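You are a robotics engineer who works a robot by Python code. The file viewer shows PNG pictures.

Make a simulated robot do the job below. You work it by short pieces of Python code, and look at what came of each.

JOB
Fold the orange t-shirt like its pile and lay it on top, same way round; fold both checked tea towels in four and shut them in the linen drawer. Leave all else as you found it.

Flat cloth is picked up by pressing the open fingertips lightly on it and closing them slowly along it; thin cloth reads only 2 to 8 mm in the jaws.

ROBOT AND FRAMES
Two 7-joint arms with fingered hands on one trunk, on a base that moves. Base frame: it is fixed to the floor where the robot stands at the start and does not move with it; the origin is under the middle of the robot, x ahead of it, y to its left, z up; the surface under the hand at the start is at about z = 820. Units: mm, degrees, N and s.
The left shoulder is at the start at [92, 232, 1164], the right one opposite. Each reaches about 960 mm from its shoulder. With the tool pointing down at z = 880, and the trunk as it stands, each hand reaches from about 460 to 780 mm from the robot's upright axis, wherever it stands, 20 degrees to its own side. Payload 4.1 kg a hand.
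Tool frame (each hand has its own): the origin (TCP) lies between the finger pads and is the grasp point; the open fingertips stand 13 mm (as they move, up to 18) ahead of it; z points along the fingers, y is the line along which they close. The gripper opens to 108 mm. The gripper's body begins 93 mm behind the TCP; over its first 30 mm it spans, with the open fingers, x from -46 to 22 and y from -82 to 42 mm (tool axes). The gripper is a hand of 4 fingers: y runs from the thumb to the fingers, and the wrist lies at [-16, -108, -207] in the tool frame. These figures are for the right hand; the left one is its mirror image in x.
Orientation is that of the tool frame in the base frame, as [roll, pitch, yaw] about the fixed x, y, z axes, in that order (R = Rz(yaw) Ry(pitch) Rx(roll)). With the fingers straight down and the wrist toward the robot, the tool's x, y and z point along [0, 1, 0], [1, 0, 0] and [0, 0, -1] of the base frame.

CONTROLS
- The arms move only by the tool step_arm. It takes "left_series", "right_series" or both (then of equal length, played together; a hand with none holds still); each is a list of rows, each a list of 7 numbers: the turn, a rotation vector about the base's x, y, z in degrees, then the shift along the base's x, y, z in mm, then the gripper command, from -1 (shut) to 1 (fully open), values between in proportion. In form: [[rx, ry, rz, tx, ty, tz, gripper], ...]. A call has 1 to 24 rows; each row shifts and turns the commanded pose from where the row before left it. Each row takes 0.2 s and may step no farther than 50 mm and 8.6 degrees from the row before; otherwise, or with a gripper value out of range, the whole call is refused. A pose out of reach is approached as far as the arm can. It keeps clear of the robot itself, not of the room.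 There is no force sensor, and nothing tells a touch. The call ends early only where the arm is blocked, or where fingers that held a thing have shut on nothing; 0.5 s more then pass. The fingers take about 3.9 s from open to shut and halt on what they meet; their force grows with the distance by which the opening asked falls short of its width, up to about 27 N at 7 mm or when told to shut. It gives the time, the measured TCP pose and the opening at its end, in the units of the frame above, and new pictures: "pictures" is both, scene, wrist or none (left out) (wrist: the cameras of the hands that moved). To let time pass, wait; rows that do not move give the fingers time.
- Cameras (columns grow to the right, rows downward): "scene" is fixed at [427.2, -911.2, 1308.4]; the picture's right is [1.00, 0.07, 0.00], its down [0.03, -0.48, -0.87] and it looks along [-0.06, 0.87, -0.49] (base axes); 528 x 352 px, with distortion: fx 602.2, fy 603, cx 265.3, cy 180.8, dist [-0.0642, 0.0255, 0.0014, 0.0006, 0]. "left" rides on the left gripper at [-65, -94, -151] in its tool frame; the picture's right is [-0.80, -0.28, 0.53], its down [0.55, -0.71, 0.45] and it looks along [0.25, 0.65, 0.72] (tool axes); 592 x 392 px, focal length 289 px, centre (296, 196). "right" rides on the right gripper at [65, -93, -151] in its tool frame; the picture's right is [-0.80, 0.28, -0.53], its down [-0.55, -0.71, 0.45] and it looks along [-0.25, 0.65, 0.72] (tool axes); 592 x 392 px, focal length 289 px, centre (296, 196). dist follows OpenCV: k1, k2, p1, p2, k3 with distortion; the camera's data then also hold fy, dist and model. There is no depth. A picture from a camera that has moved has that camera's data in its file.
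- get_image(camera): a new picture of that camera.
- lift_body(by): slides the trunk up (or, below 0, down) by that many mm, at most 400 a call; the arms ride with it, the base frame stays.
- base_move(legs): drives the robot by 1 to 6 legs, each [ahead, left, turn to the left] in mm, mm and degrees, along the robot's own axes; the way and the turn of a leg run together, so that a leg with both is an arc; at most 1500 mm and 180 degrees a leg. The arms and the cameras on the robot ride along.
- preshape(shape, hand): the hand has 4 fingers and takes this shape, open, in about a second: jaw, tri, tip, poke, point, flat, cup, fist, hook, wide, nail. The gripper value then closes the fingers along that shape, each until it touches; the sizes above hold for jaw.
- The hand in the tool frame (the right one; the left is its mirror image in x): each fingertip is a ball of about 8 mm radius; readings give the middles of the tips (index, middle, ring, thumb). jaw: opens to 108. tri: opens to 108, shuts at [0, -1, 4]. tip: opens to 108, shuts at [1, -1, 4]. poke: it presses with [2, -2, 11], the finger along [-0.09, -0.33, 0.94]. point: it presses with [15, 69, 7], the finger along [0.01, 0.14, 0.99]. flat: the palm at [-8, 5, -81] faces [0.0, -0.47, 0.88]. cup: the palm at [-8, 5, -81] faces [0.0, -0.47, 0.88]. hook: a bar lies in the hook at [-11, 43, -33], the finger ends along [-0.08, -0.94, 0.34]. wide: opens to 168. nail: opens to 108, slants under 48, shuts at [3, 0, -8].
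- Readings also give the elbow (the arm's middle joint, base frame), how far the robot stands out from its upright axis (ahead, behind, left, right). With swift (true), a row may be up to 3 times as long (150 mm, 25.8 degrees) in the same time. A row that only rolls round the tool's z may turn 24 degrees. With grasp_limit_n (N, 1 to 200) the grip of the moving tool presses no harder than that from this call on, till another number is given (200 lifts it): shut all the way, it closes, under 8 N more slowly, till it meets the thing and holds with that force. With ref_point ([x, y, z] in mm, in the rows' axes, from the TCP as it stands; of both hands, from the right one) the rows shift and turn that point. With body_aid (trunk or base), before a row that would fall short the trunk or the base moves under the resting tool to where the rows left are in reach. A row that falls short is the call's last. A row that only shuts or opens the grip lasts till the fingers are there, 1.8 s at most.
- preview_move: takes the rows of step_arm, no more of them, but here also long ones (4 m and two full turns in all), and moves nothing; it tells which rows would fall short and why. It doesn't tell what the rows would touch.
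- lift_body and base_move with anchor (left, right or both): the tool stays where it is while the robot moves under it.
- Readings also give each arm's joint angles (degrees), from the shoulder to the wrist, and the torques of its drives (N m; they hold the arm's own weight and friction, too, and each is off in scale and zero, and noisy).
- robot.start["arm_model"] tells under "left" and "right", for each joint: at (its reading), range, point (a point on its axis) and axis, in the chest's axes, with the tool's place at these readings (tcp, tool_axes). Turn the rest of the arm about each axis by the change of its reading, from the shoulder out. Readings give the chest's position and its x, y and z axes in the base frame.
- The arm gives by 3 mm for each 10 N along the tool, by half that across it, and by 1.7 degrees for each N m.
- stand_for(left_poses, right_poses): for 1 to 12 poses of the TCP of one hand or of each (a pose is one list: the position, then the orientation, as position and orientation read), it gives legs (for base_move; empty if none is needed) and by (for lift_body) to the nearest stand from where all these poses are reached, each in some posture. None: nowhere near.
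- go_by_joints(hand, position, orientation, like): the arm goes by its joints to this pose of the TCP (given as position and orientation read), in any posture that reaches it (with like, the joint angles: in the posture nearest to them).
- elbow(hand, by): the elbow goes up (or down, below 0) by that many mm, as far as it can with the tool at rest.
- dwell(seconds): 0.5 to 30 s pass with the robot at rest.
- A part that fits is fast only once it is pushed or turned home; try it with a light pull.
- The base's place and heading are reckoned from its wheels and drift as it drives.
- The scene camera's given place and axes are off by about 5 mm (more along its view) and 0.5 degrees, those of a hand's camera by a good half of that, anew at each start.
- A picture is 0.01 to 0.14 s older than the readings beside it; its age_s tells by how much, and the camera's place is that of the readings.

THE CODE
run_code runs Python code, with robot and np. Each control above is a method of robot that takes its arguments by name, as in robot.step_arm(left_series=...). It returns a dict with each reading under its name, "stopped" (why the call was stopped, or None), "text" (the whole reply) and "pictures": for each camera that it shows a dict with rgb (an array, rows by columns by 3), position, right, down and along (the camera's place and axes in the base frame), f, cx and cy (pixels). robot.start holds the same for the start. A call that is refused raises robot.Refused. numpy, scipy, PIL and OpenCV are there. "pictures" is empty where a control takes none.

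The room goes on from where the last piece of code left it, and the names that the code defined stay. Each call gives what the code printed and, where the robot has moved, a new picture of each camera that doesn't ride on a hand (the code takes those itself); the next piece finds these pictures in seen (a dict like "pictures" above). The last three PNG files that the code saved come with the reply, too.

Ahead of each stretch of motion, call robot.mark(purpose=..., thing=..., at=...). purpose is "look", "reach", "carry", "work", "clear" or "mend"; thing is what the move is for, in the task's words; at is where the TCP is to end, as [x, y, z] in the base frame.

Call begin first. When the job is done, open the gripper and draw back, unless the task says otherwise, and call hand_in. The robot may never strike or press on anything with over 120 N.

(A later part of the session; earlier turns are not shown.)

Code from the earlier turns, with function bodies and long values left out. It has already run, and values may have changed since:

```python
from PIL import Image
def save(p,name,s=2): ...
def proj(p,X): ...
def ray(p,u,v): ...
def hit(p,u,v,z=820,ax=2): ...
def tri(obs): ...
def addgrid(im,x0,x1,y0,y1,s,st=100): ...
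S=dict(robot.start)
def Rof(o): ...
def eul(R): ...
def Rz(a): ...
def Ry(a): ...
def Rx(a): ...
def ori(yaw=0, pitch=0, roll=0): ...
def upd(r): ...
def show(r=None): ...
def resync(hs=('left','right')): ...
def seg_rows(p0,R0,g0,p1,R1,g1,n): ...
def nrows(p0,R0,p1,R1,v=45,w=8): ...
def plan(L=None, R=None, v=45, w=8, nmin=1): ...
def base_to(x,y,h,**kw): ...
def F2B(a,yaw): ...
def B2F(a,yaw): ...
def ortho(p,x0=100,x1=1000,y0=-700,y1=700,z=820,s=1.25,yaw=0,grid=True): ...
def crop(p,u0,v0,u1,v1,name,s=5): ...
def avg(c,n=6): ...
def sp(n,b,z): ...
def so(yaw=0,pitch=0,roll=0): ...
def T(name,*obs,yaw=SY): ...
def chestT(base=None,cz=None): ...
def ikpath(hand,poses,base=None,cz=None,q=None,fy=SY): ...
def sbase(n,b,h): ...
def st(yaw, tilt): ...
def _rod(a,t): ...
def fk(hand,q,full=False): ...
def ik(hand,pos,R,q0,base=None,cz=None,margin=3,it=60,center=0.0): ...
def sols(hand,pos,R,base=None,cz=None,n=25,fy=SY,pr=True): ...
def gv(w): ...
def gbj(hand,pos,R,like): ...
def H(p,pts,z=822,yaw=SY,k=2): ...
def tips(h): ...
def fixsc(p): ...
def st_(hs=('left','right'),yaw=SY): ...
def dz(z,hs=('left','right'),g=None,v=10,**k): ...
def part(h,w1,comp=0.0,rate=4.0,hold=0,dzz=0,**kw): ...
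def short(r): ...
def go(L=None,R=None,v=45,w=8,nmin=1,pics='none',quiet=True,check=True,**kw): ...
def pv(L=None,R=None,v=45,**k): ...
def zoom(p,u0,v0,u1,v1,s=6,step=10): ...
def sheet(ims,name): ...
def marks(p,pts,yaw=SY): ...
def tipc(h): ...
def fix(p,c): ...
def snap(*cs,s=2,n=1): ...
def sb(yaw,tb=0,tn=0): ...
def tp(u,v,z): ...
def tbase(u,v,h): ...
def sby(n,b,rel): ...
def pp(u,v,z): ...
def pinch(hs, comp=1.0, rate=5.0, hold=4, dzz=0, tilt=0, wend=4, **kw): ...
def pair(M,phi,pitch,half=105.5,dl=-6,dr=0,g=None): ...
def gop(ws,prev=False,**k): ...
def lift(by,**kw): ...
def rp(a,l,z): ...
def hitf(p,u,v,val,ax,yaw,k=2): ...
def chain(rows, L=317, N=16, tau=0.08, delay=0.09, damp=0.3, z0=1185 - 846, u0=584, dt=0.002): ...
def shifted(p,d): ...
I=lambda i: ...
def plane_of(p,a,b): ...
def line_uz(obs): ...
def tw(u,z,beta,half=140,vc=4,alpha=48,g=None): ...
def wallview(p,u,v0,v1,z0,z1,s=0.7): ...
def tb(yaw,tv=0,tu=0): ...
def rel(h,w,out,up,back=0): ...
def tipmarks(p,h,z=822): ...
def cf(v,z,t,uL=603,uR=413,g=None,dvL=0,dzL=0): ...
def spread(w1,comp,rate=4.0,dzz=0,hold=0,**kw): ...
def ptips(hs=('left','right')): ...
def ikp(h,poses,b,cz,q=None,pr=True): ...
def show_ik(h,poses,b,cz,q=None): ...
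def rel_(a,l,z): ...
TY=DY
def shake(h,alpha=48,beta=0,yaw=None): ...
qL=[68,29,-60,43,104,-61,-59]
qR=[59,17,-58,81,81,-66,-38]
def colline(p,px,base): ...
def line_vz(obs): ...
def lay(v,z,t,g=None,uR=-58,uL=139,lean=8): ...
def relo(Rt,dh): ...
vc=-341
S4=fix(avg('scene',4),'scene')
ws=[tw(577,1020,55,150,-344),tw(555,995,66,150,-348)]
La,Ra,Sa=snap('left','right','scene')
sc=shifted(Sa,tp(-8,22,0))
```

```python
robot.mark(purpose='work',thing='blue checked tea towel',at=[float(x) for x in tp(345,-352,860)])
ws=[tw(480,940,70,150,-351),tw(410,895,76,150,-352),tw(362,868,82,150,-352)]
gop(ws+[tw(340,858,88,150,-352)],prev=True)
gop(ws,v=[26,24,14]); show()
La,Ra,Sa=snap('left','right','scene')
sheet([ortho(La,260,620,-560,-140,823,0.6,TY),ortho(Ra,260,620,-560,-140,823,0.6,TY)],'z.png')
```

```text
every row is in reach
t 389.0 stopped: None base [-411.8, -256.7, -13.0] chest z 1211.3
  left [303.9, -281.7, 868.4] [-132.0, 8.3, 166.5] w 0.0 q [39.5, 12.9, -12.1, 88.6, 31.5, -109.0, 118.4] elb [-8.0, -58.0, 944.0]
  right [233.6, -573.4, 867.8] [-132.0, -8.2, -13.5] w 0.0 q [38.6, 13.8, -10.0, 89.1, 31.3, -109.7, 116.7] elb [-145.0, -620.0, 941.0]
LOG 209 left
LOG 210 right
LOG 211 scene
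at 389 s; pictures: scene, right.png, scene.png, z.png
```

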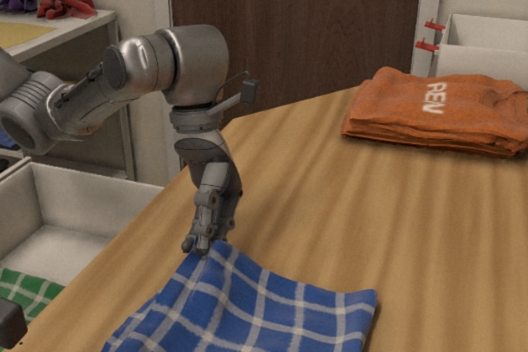

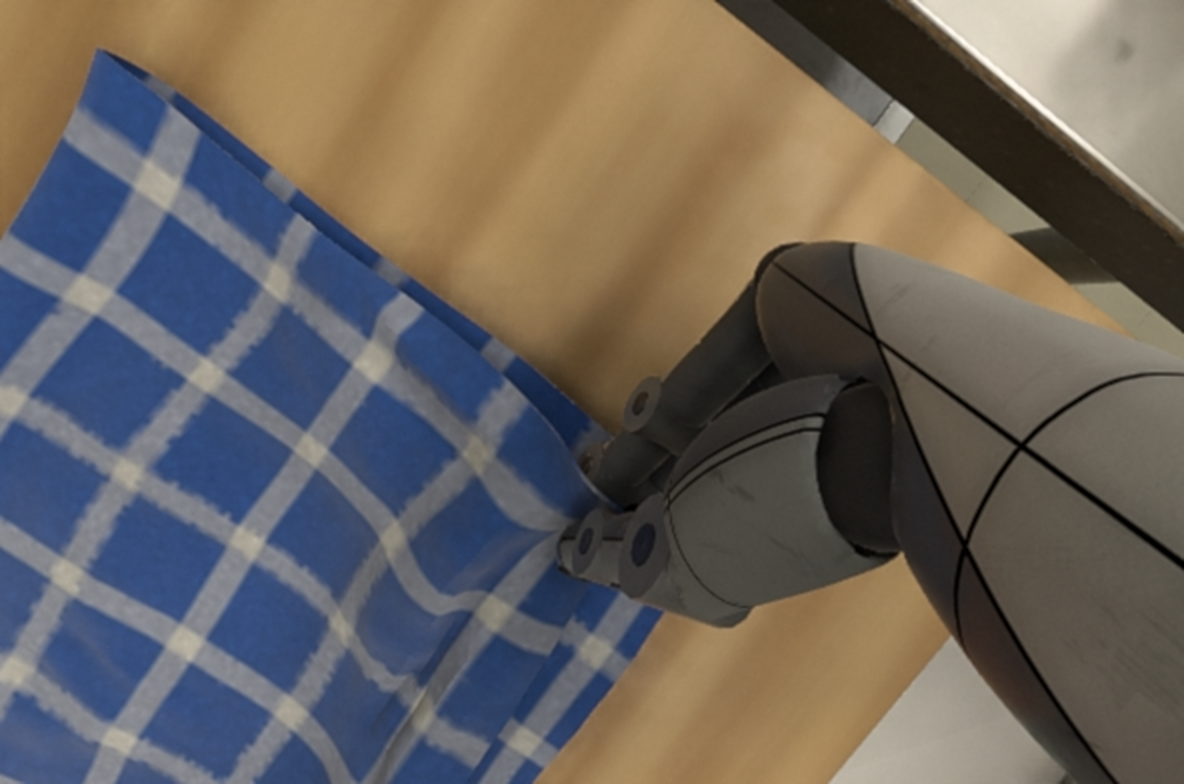

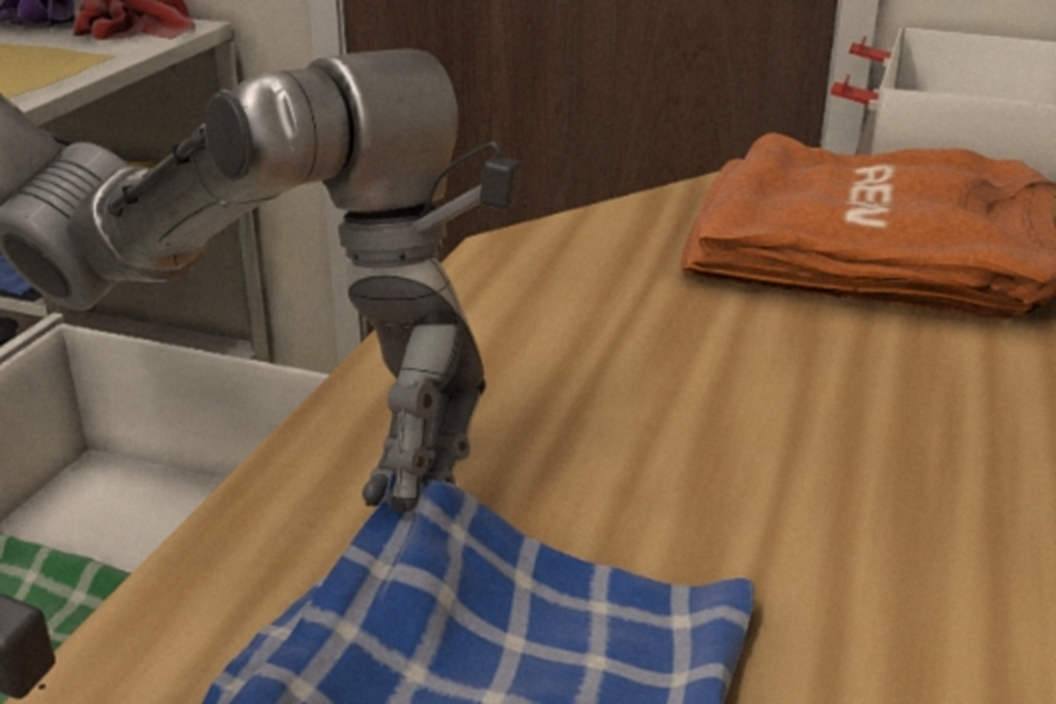

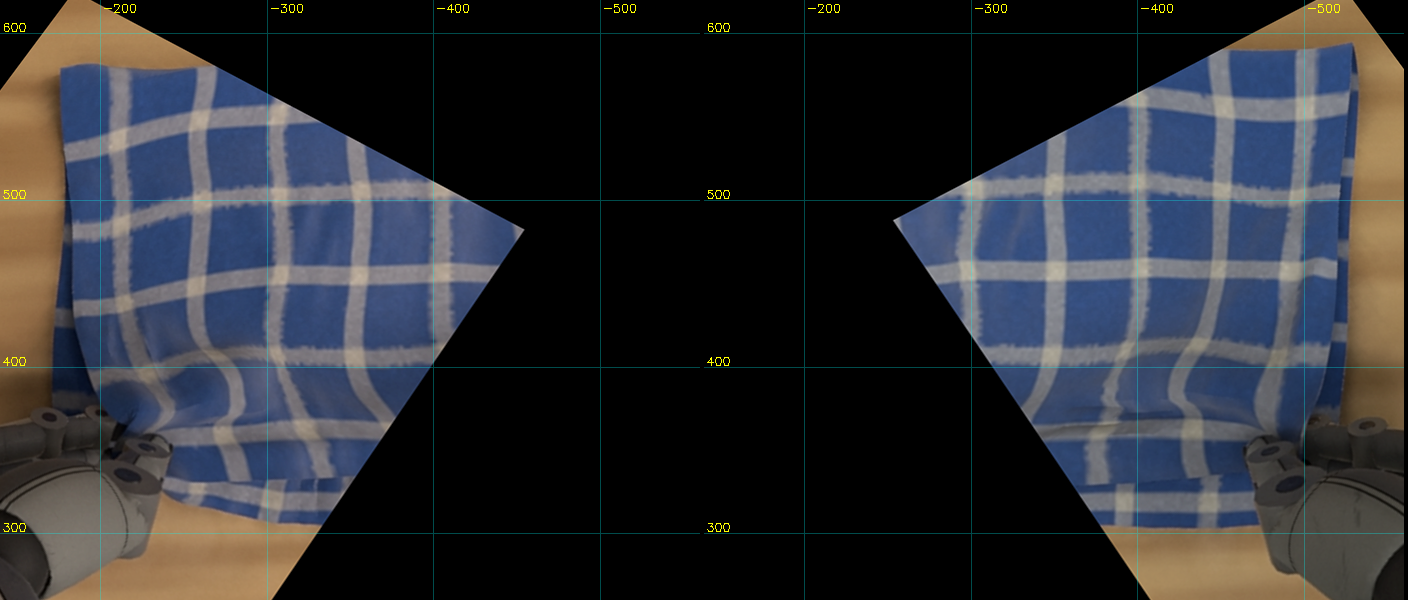

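```python
go(L=[(tp(352,-202,857),shake('left',48,88),None)],R=[(tp(348,-502,857),shake('right',48,88),None)],v=8)
robot.mark(purpose='clear',thing='blue checked tea towel',at=[float(x) for x in tp(345,-540,872)])
Lw=rel('left',22,42,8,back=3); Rw=rel('right',22,42,8,back=3)
go(L=Lw,R=Rw,v=[5,12],nmin=[5,4])
La,Ra,Sa=snap('left','right','scene')
sheet([ortho(La,260,620,-560,-140,823,0.6,TY),ortho(Ra,260,620,-560,-140,823,0.6,TY)],'z.png')
```

```text
LOG 212 left
LOG 213 right
LOG 214 scene
at 393 s; pictures: scene, right.png, scene.png, z.png
```

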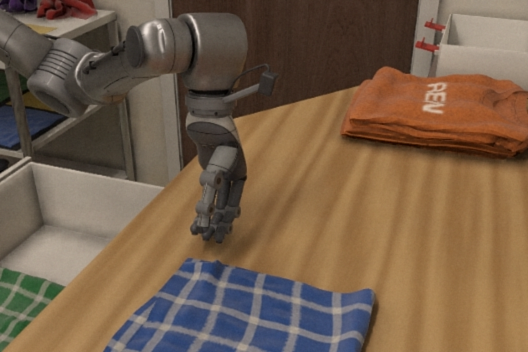

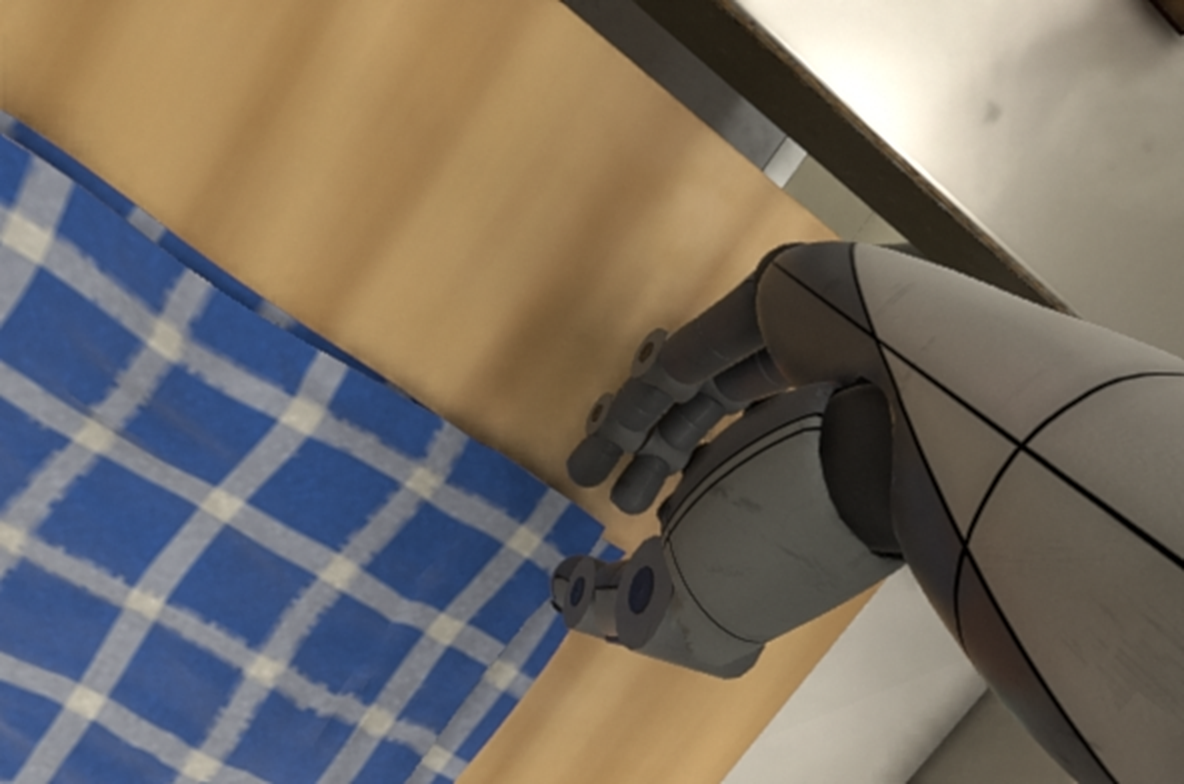

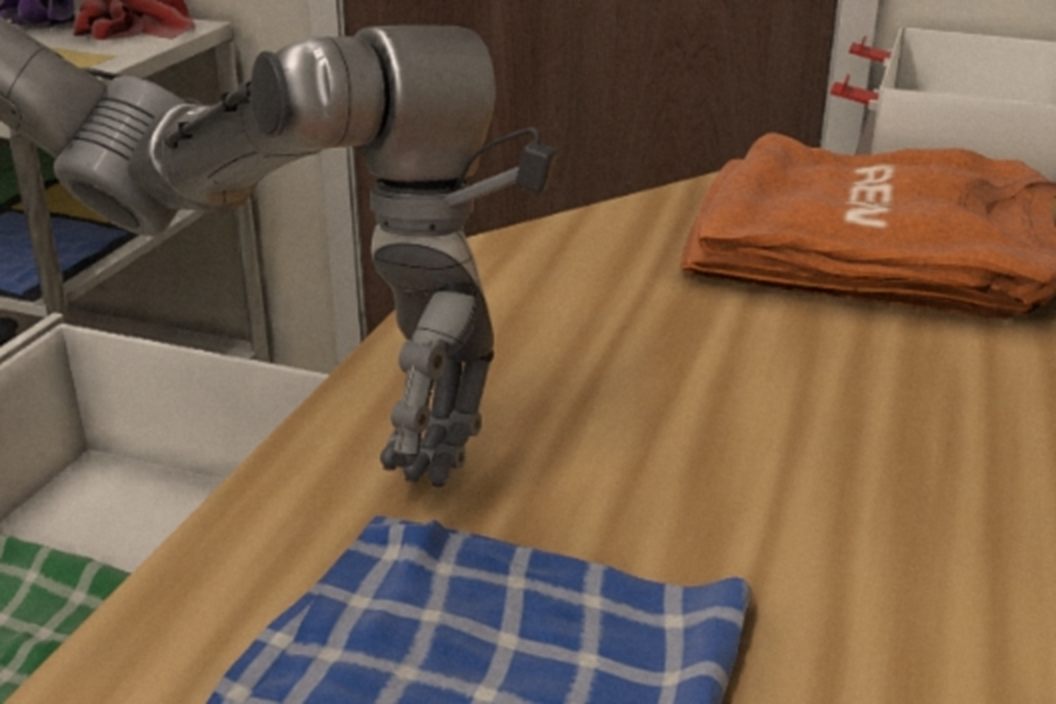

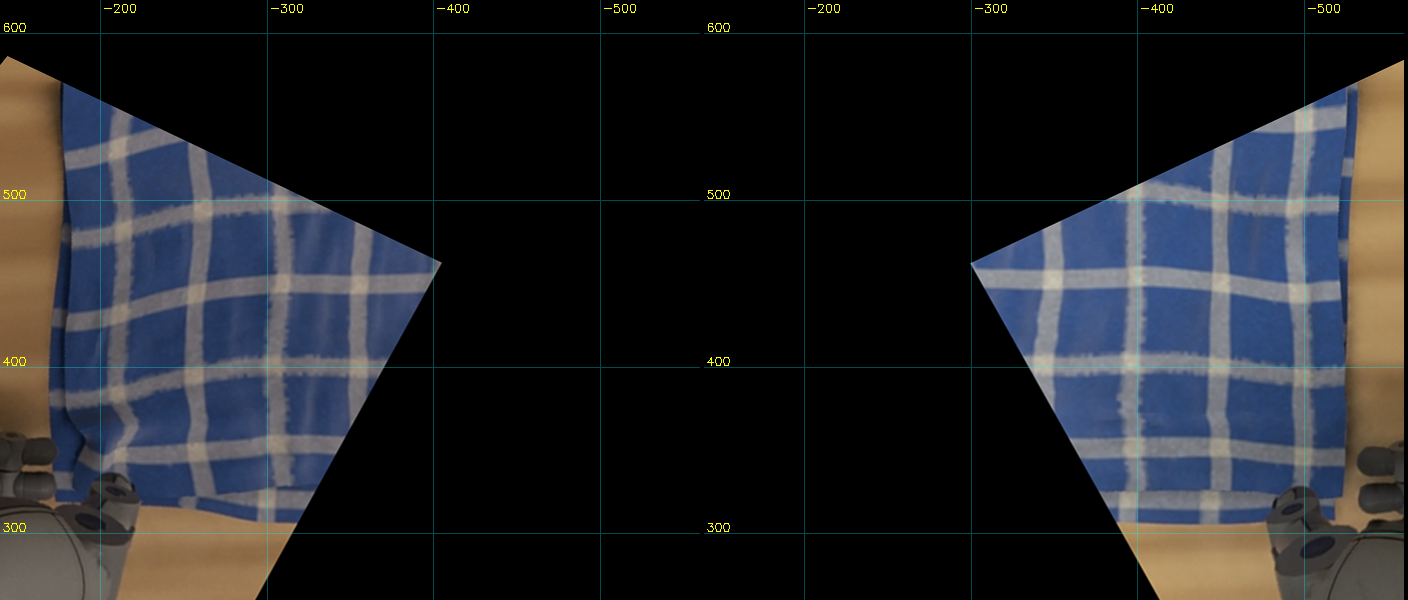

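```python
def pre(b_new,pos,Rt):
    b0=S['robot x, y, heading']; d=Rz(b0[2]-b_new[2])
    return np.array([b0[0],b0[1],0])+d.apply(np.array(pos)-[b_new[0],b_new[1],0]), d*Rt
bn=tbase(-272,-312,TY-16)
show_ik('left',[(tp(553,-354,833),tb(-88)),(tp(545,-360,1030),tb(-88))],bn,1211,qL)
show_ik('right',[(tp(320,-345,833),tb(79,0,8))],bn,1211,qR)
g=gv(50)
pl,Rl=pre(bn,tp(548,-352,915),tb(-88)); pr,Rr=pre(bn,tp(320,-345,900),tb(79,0,8))
print(B2F(pl,TY).round(),B2F(pr,TY).round())
Lw=[(tp(360,-150,930),tb(50,-28),gv(36)),(tp(400,-150,950),tb(0,-5),g),(tp(430,-152,940),tb(-36),g),(pl,Rl,g)]
Rw=[(tp(335,-525,930),tb(-50,28),gv(36)),(tp(305,-450,950),tb(0,5),g),(tp(270,-340,935),tb(50),g),(pr,Rr,g)]
r=pv(L=Lw,R=Rw)
```

```text
left [553, -354, 833] [69, 30, -59, 39, 105, -63, -62] 0.1 0.0 [254, -124, 1120]
  left [545, -360, 1030] [80, 42, -59, 59, 107, -71, -43] 0.0 0.0 [265, -71, 1218]
  right [320, -345, 833] [55, 19, -62, 95, 64, -59, -21] 0.0 0.0 [48, -701, 1016]
[ 457. -151.  915.] [ 236. -209.  900.]
every row is in reach
at 393 s; pictures: scene
```

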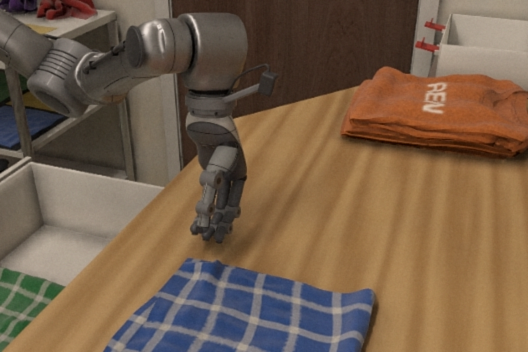

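```python
robot.mark(purpose='reach',thing='blue checked tea towel',at=[float(x) for x in tp(320,-345,834)])
pr,Rr=pre(bn,tp(322,-440,915),tb(79,0,8))
Rw=[(tp(335,-525,930),tb(-50,28),gv(36)),(tp(310,-460,950),tb(0,5),g),(tp(285,-380,935),tb(50),g),(pr,Rr,g)]
go(L=Lw,R=Rw,v=40,w=8.4)
base_to(*bn)
print(B2F(S['left_position'],TY),B2F(S['right_position'],TY))
La,Ra,Sa=snap('left','right','scene')
sheet([ortho(La,260,620,-560,-140,823,0.6,TY),ortho(Ra,260,620,-560,-140,823,0.6,TY)],'z.png')
```

```text
leg [ 63.5  42.8 -16.5]
t 401.9 stopped: None base [-334.8, -236.0, -30.0] chest z 1212.5
  left [451.8, -475.8, 915.3] [179.9, 0.2, -11.9] w 47.1 q [67.6, 35.0, -47.3, 53.4, 94.7, -70.2, -50.2] elb [225.0, -146.0, 1137.0]
  right [208.7, -507.2, 915.2] [178.5, 7.9, 155.3] w 48.2 q [64.4, 36.0, -63.6, 103.8, 80.2, -56.0, -23.6] elb [-152.0, -776.0, 1112.0]
[ 550.39003416 -357.18299274  915.3       ] [ 321.33709093 -444.46597619  915.2       ]
LOG 215 left
LOG 216 right
LOG 217 scene
at 402 s; pictures: scene, right.png, scene.png, z.png
```

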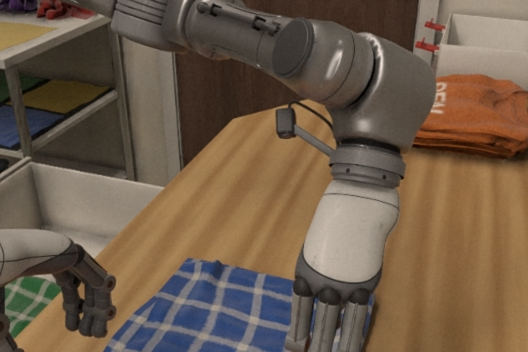

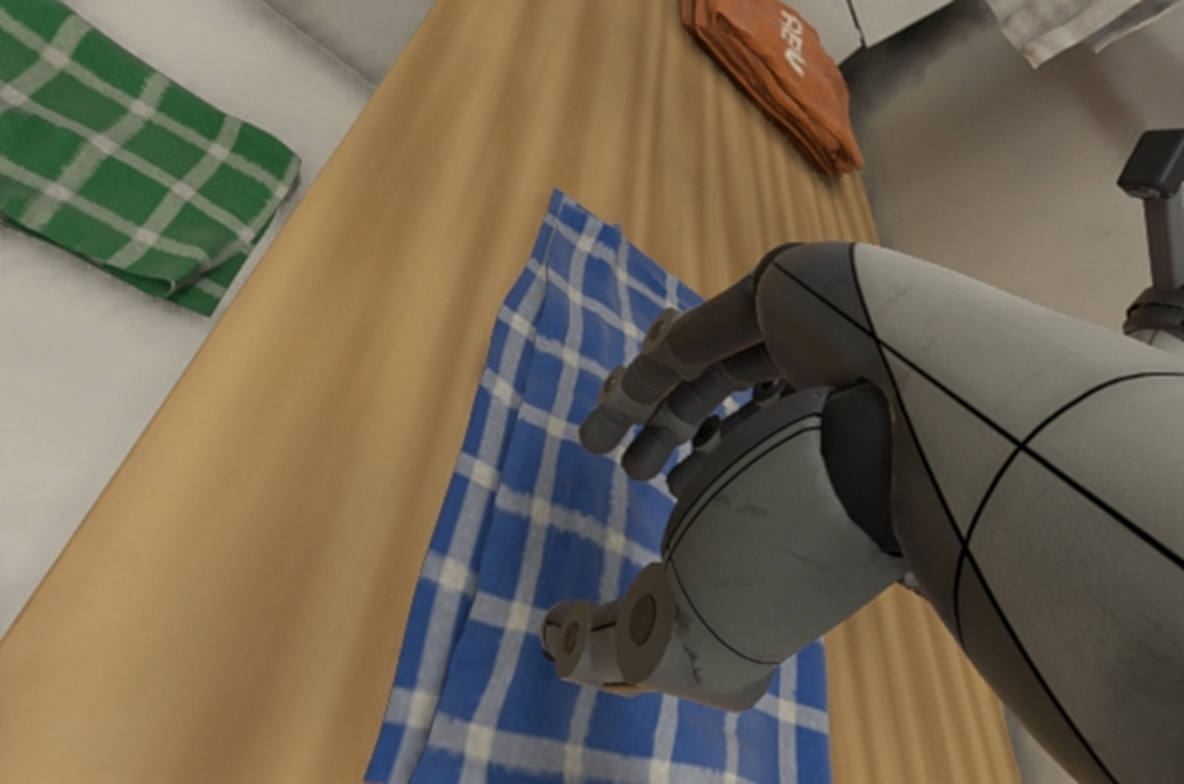

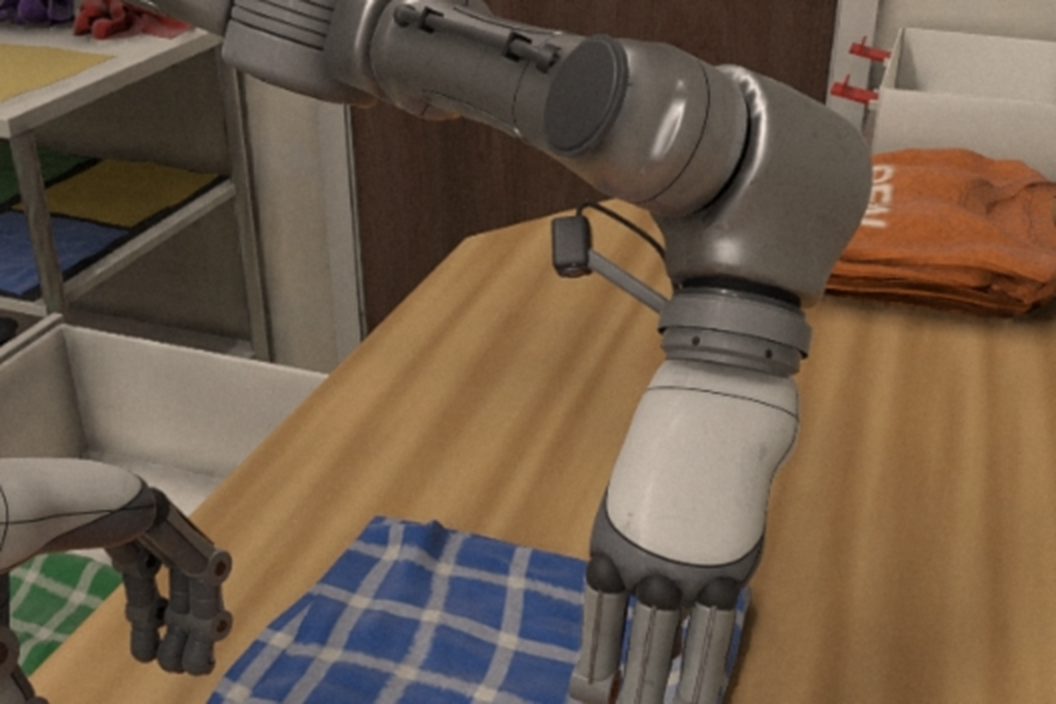

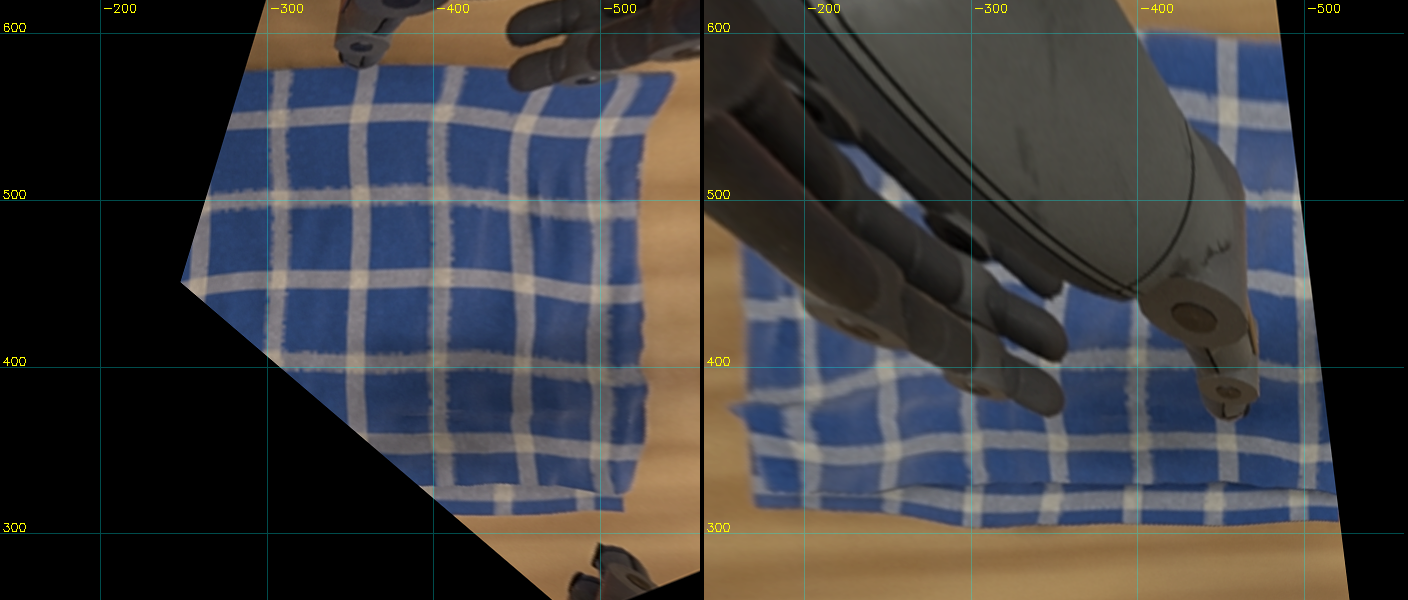

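```python
tt=np.array(S['right_fingertips']); print(tt, S['left_fingertips'])
from scipy.optimize import least_squares
def f(x):
    Rt=tb(x[0],x[1],8); P_=np.array([B2F(F2B(x[2:5],TY)+Rt.apply(t),TY) for t in tt])
    return [P_[0,0]-313,P_[3,0]-313.5,(P_[0,1]+P_[3,1])/2+346,P_[0,2]-828.5,P_[3,2]-828.5]
x=least_squares(f,[79,0,320,-345,833]).x; print(x.round(1))
RtR=tb(x[0],x[1],8); pR=tp(*x[2:5])
go(L=[(tp(553,-352,865),tb(-88,-0.8),None),(tp(553,-352,833.6),None,None)],R=[(pR+[0,0,30],RtR,None),(pR,None,None)],v=[24,8])
ptips()
La,Ra=snap('left','right')
```

```text
[[  9.4  33.3   3.6]
 [-10.4  33.4   4.3]
 [-27.8  33.1   1.8]
 [ -3.  -33.5   3.5]] [[-8.6, 31.7, 4.1], [10.5, 31.6, 5.1], [28.1, 32.9, 0.3], [2.1, -33.5, 3.2]]
[  79.9    0.1  315.9 -346.5  832.5]
left 47.3 [[546.1, -383.8, 830.5], [564.6, -382.5, 830.8], [582.8, -383.7, 834.3], [554.5, -318.3, 830.6]]
right 48.4 [[312.6, -311.6, 830.0], [332.0, -314.9, 832.1], [348.6, -318.3, 837.0], [313.1, -379.5, 830.0]]
LOG 218 left
LOG 219 right
at 404 s; pictures: scene, left.png, right.png
```

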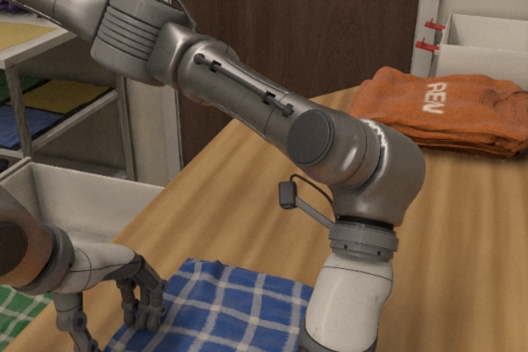

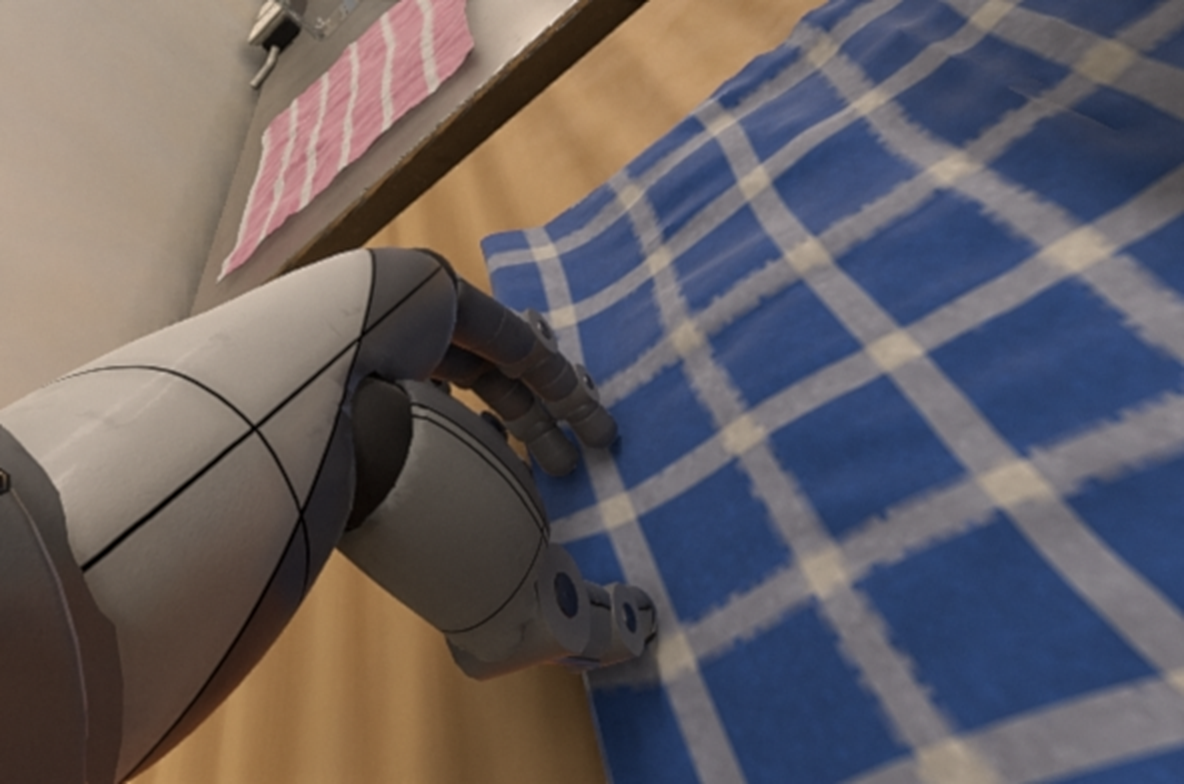

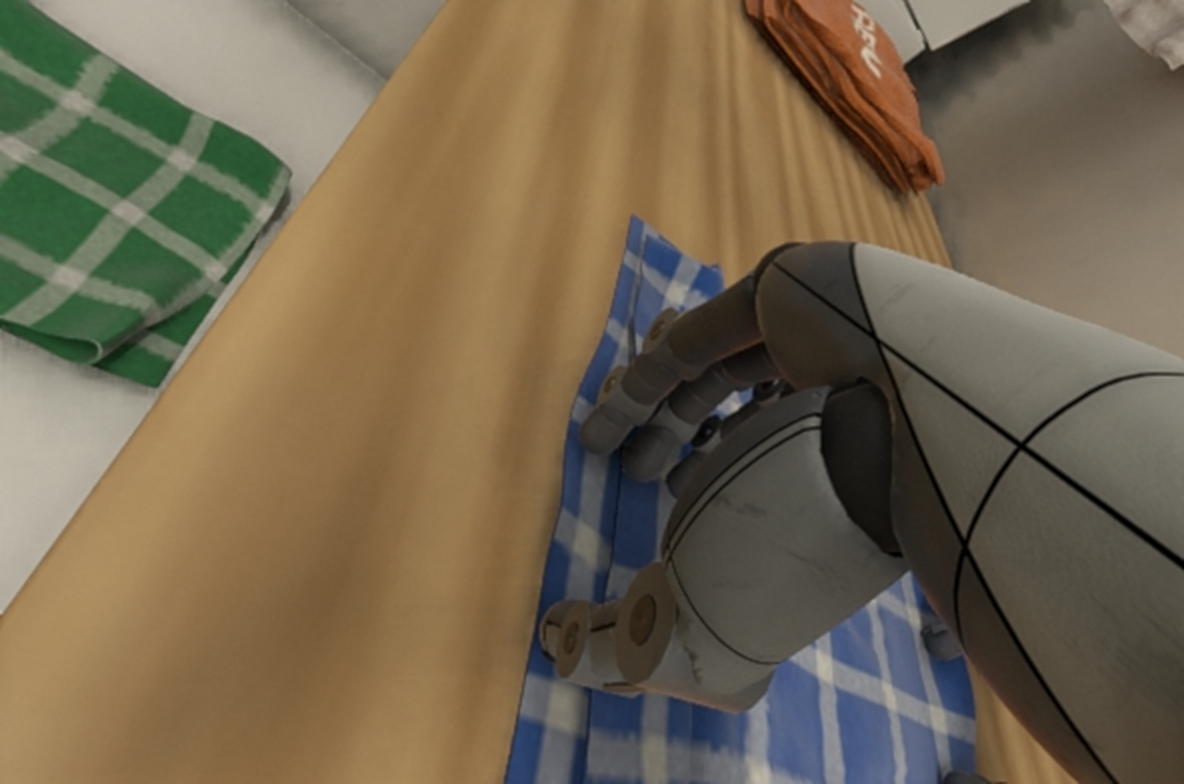

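```python
pinch(['left','right'],comp=0,rate=3.5,hold=3,grasp_limit_n=12)
ptips()
robot.mark(purpose='work',thing='blue checked tea towel',at=[float(x) for x in tp(316,-348,1025)])
go(L=[(tp(553,-352,872),tb(-88,0),None)],R=[(tp(317,-347,872),None,None)],v=10)
print(S['left_grip_width'],S['right_grip_width'])
La,Ra,Sa=snap('left','right','scene')
```

```text
left 10.6 [[546.2, -362.8, 831.0], [563.2, -363.4, 831.0], [581.4, -360.0, 833.8], [552.0, -347.8, 833.5]]
right 6.6 [[309.1, -334.7, 829.3], [329.2, -336.2, 832.6], [344.2, -343.6, 837.8], [313.8, -350.3, 831.7]]
9.0 4.8
LOG 220 left
LOG 221 right
LOG 222 scene
at 411 s; pictures: scene, left.png, right.png, scene.png
```

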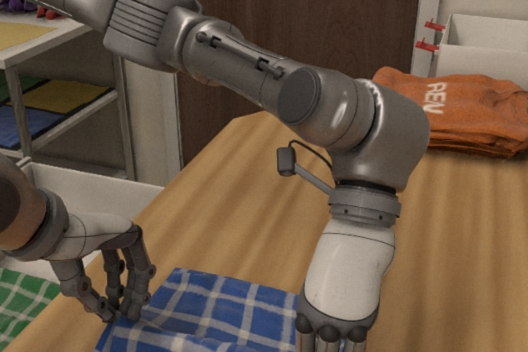

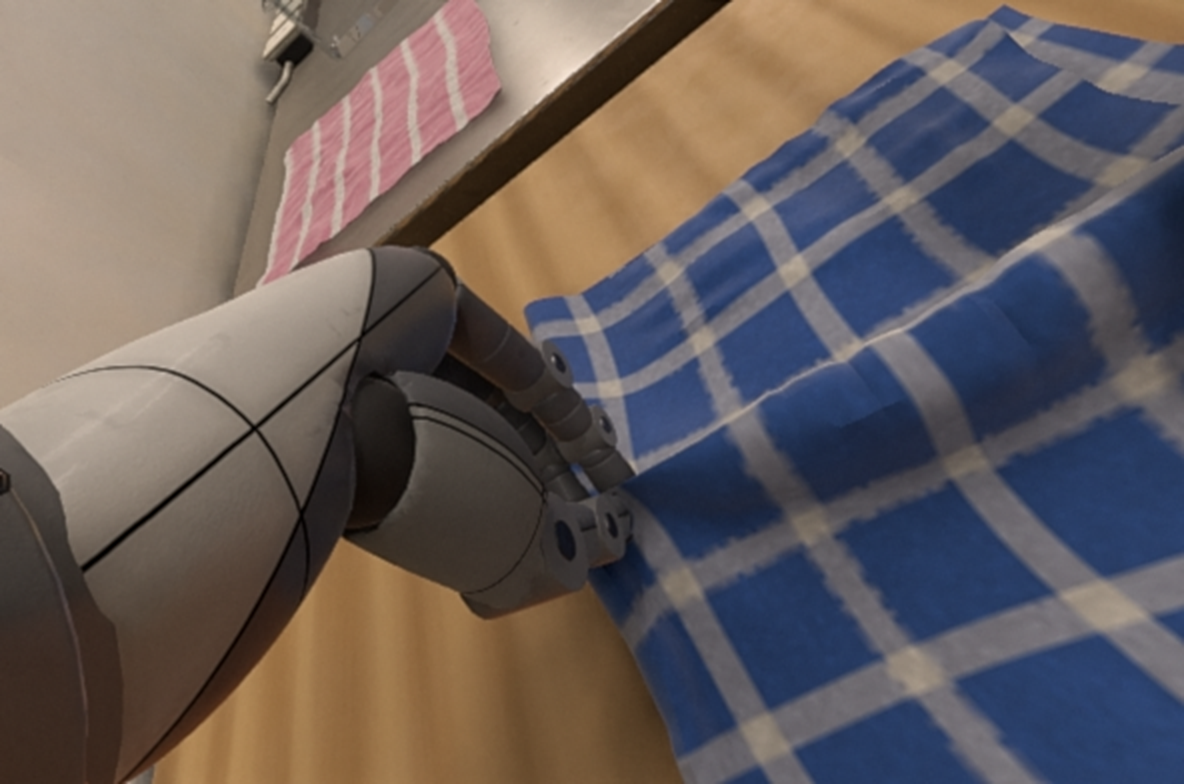

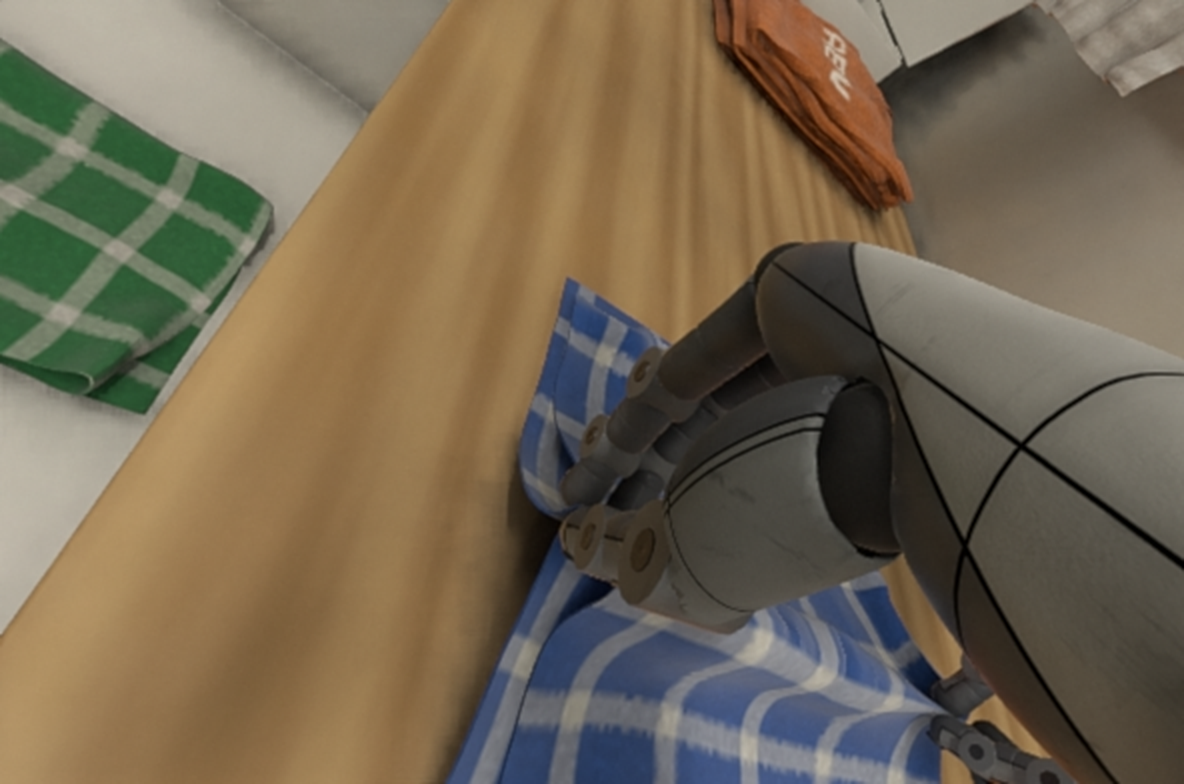

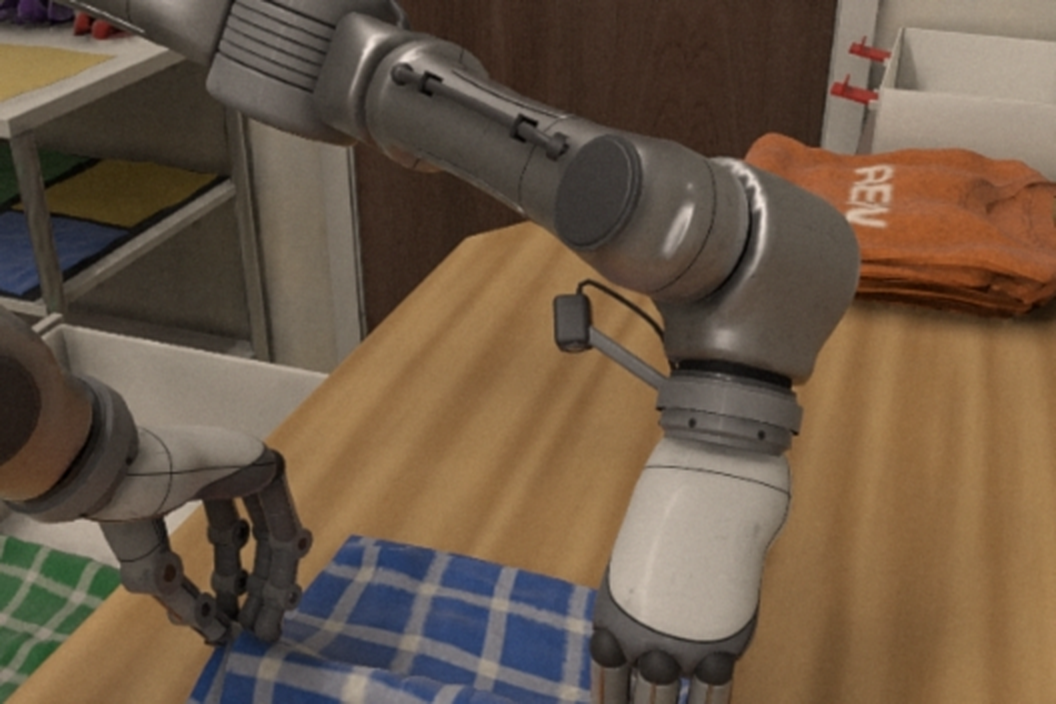

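```python
go(L=[(tp(550,-352,930),None,None),(tp(540,-352,1015),None,None)],R=[(tp(315,-349,930),tb(82,0,6),None),(tp(305,-350,1015),tb(85,0,4),None)],v=[16,20])
print(S['left_grip_width'],S['right_grip_width'])
La,Ra,Sa=snap('left','right','scene')
```

```text
8.6 4.8
LOG 223 left
LOG 224 right
LOG 225 scene
at 415 s; pictures: scene, left.png, right.png, scene.png
```

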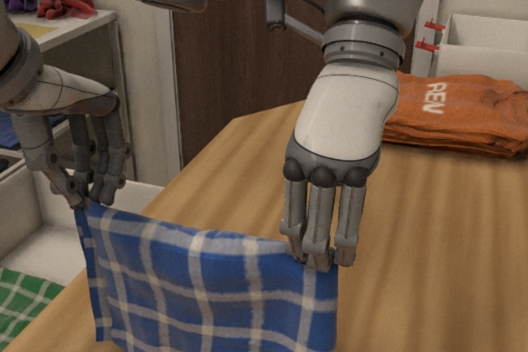

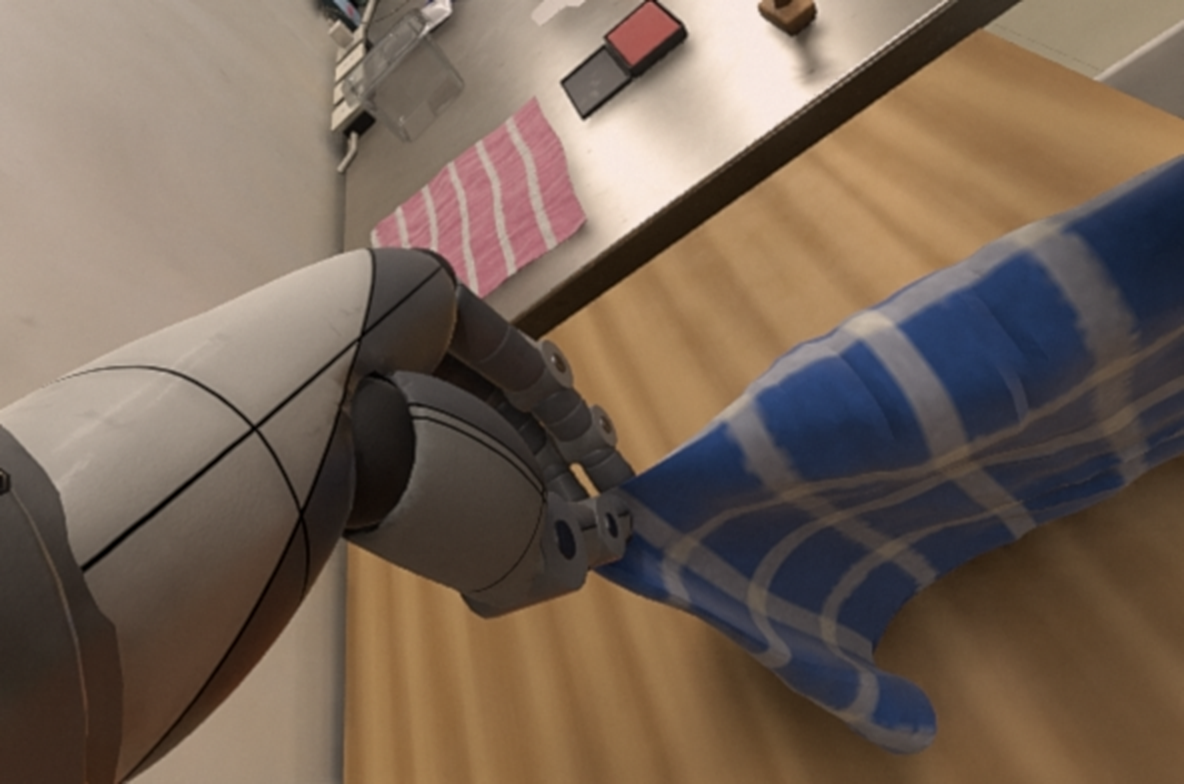

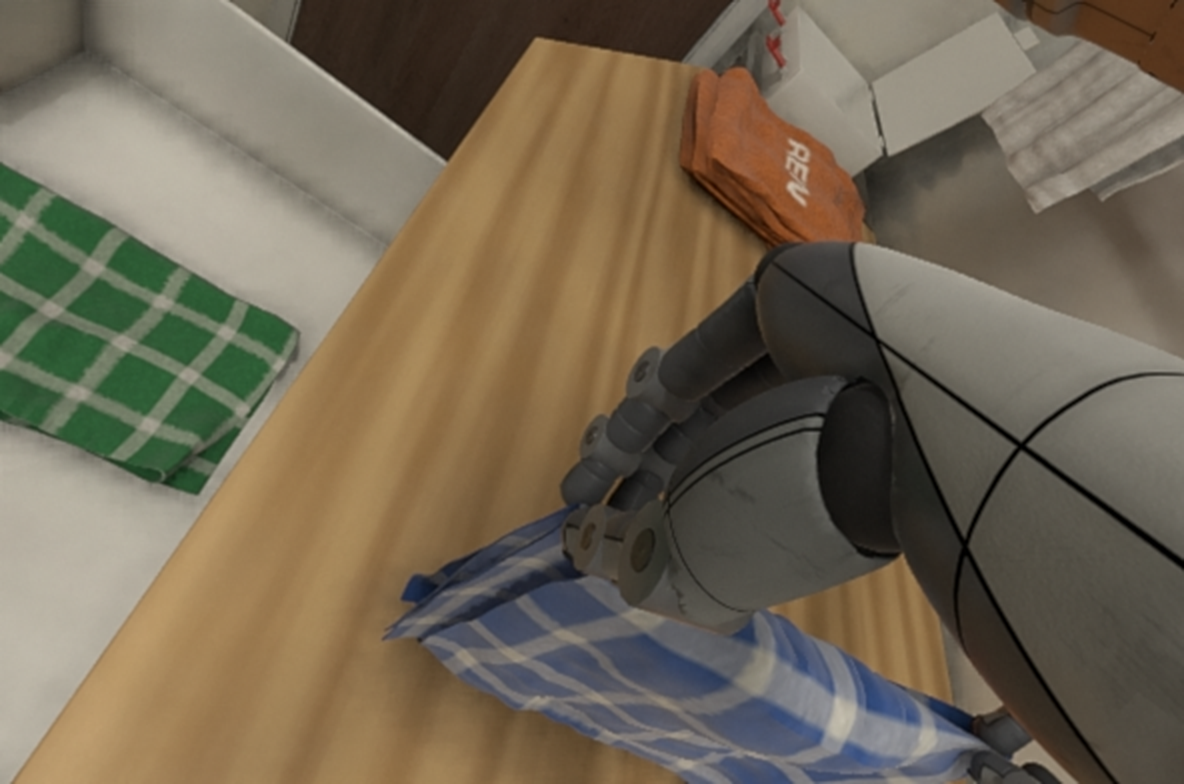

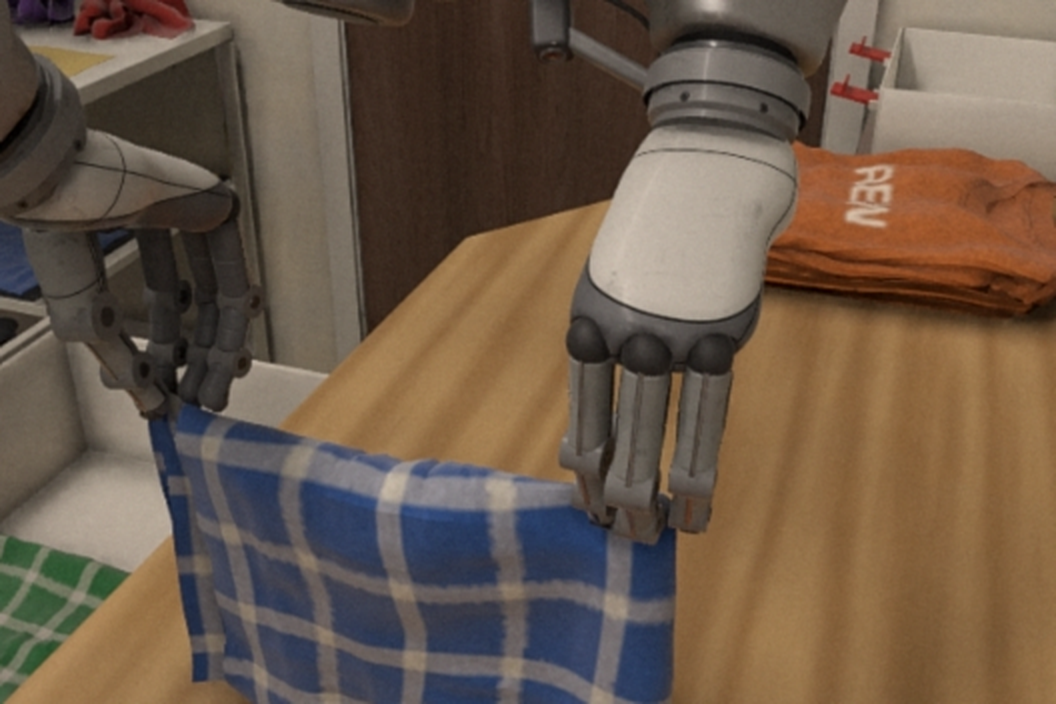

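```python
robot.mark(purpose='carry',thing='blue checked tea towel',at=[float(x) for x in tp(-82,-365,668)])
def lay2(v,z,t,g=None,uR=-82,uL=153,lean=10,lr=-8):
    return (tp(uL,v,z),tb(-88,t,lean),g),(tp(uR,v,z),tb(87,t,lr),g)
base_to(*tbase(-535,-385,TY-13))
print(B2F(S['left_position'],TY),B2F(S['right_position'],TY),S['left_grip_width'],S['right_grip_width'])
ws=[lay2(-505,1005,0,lean=4,lr=-2),lay2(-525,885,0)]
gop(ws+[lay2(-518,812,-2),lay2(-392,690,-14),lay2(-365,668,-15),lay2(-330,670,-5)],prev=True)
gop(ws,v=[28,24])
La,Ra,Sa=snap('left','right','scene')
```

```text
leg [-236.1 -142.3    3.5]
t 417.4 stopped: None base [-609.7, -248.4, -26.2] chest z 1213.0
  left [180.8, -427.9, 1014.9] [179.9, -0.1, -7.7] w 8.4 q [71.4, 41.5, -45.7, 64.4, 95.8, -75.3, -40.2] elb [-47.0, -91.0, 1179.0]
  right [-49.2, -386.4, 1015.1] [179.6, 4.1, 165.1] w 4.8 q [75.8, 27.8, -59.9, 102.5, 88.4, -65.1, -17.3] elb [-328.0, -724.0, 1167.0]
[ 275.6957528  -373.87016715 1014.9       ] [  42.36268851 -387.20924914 1015.1       ] 8.4 4.8
every row is in reach
LOG 226 left
LOG 227 right
LOG 228 scene
at 422 s; pictures: scene, left.png, right.png, scene.png
```

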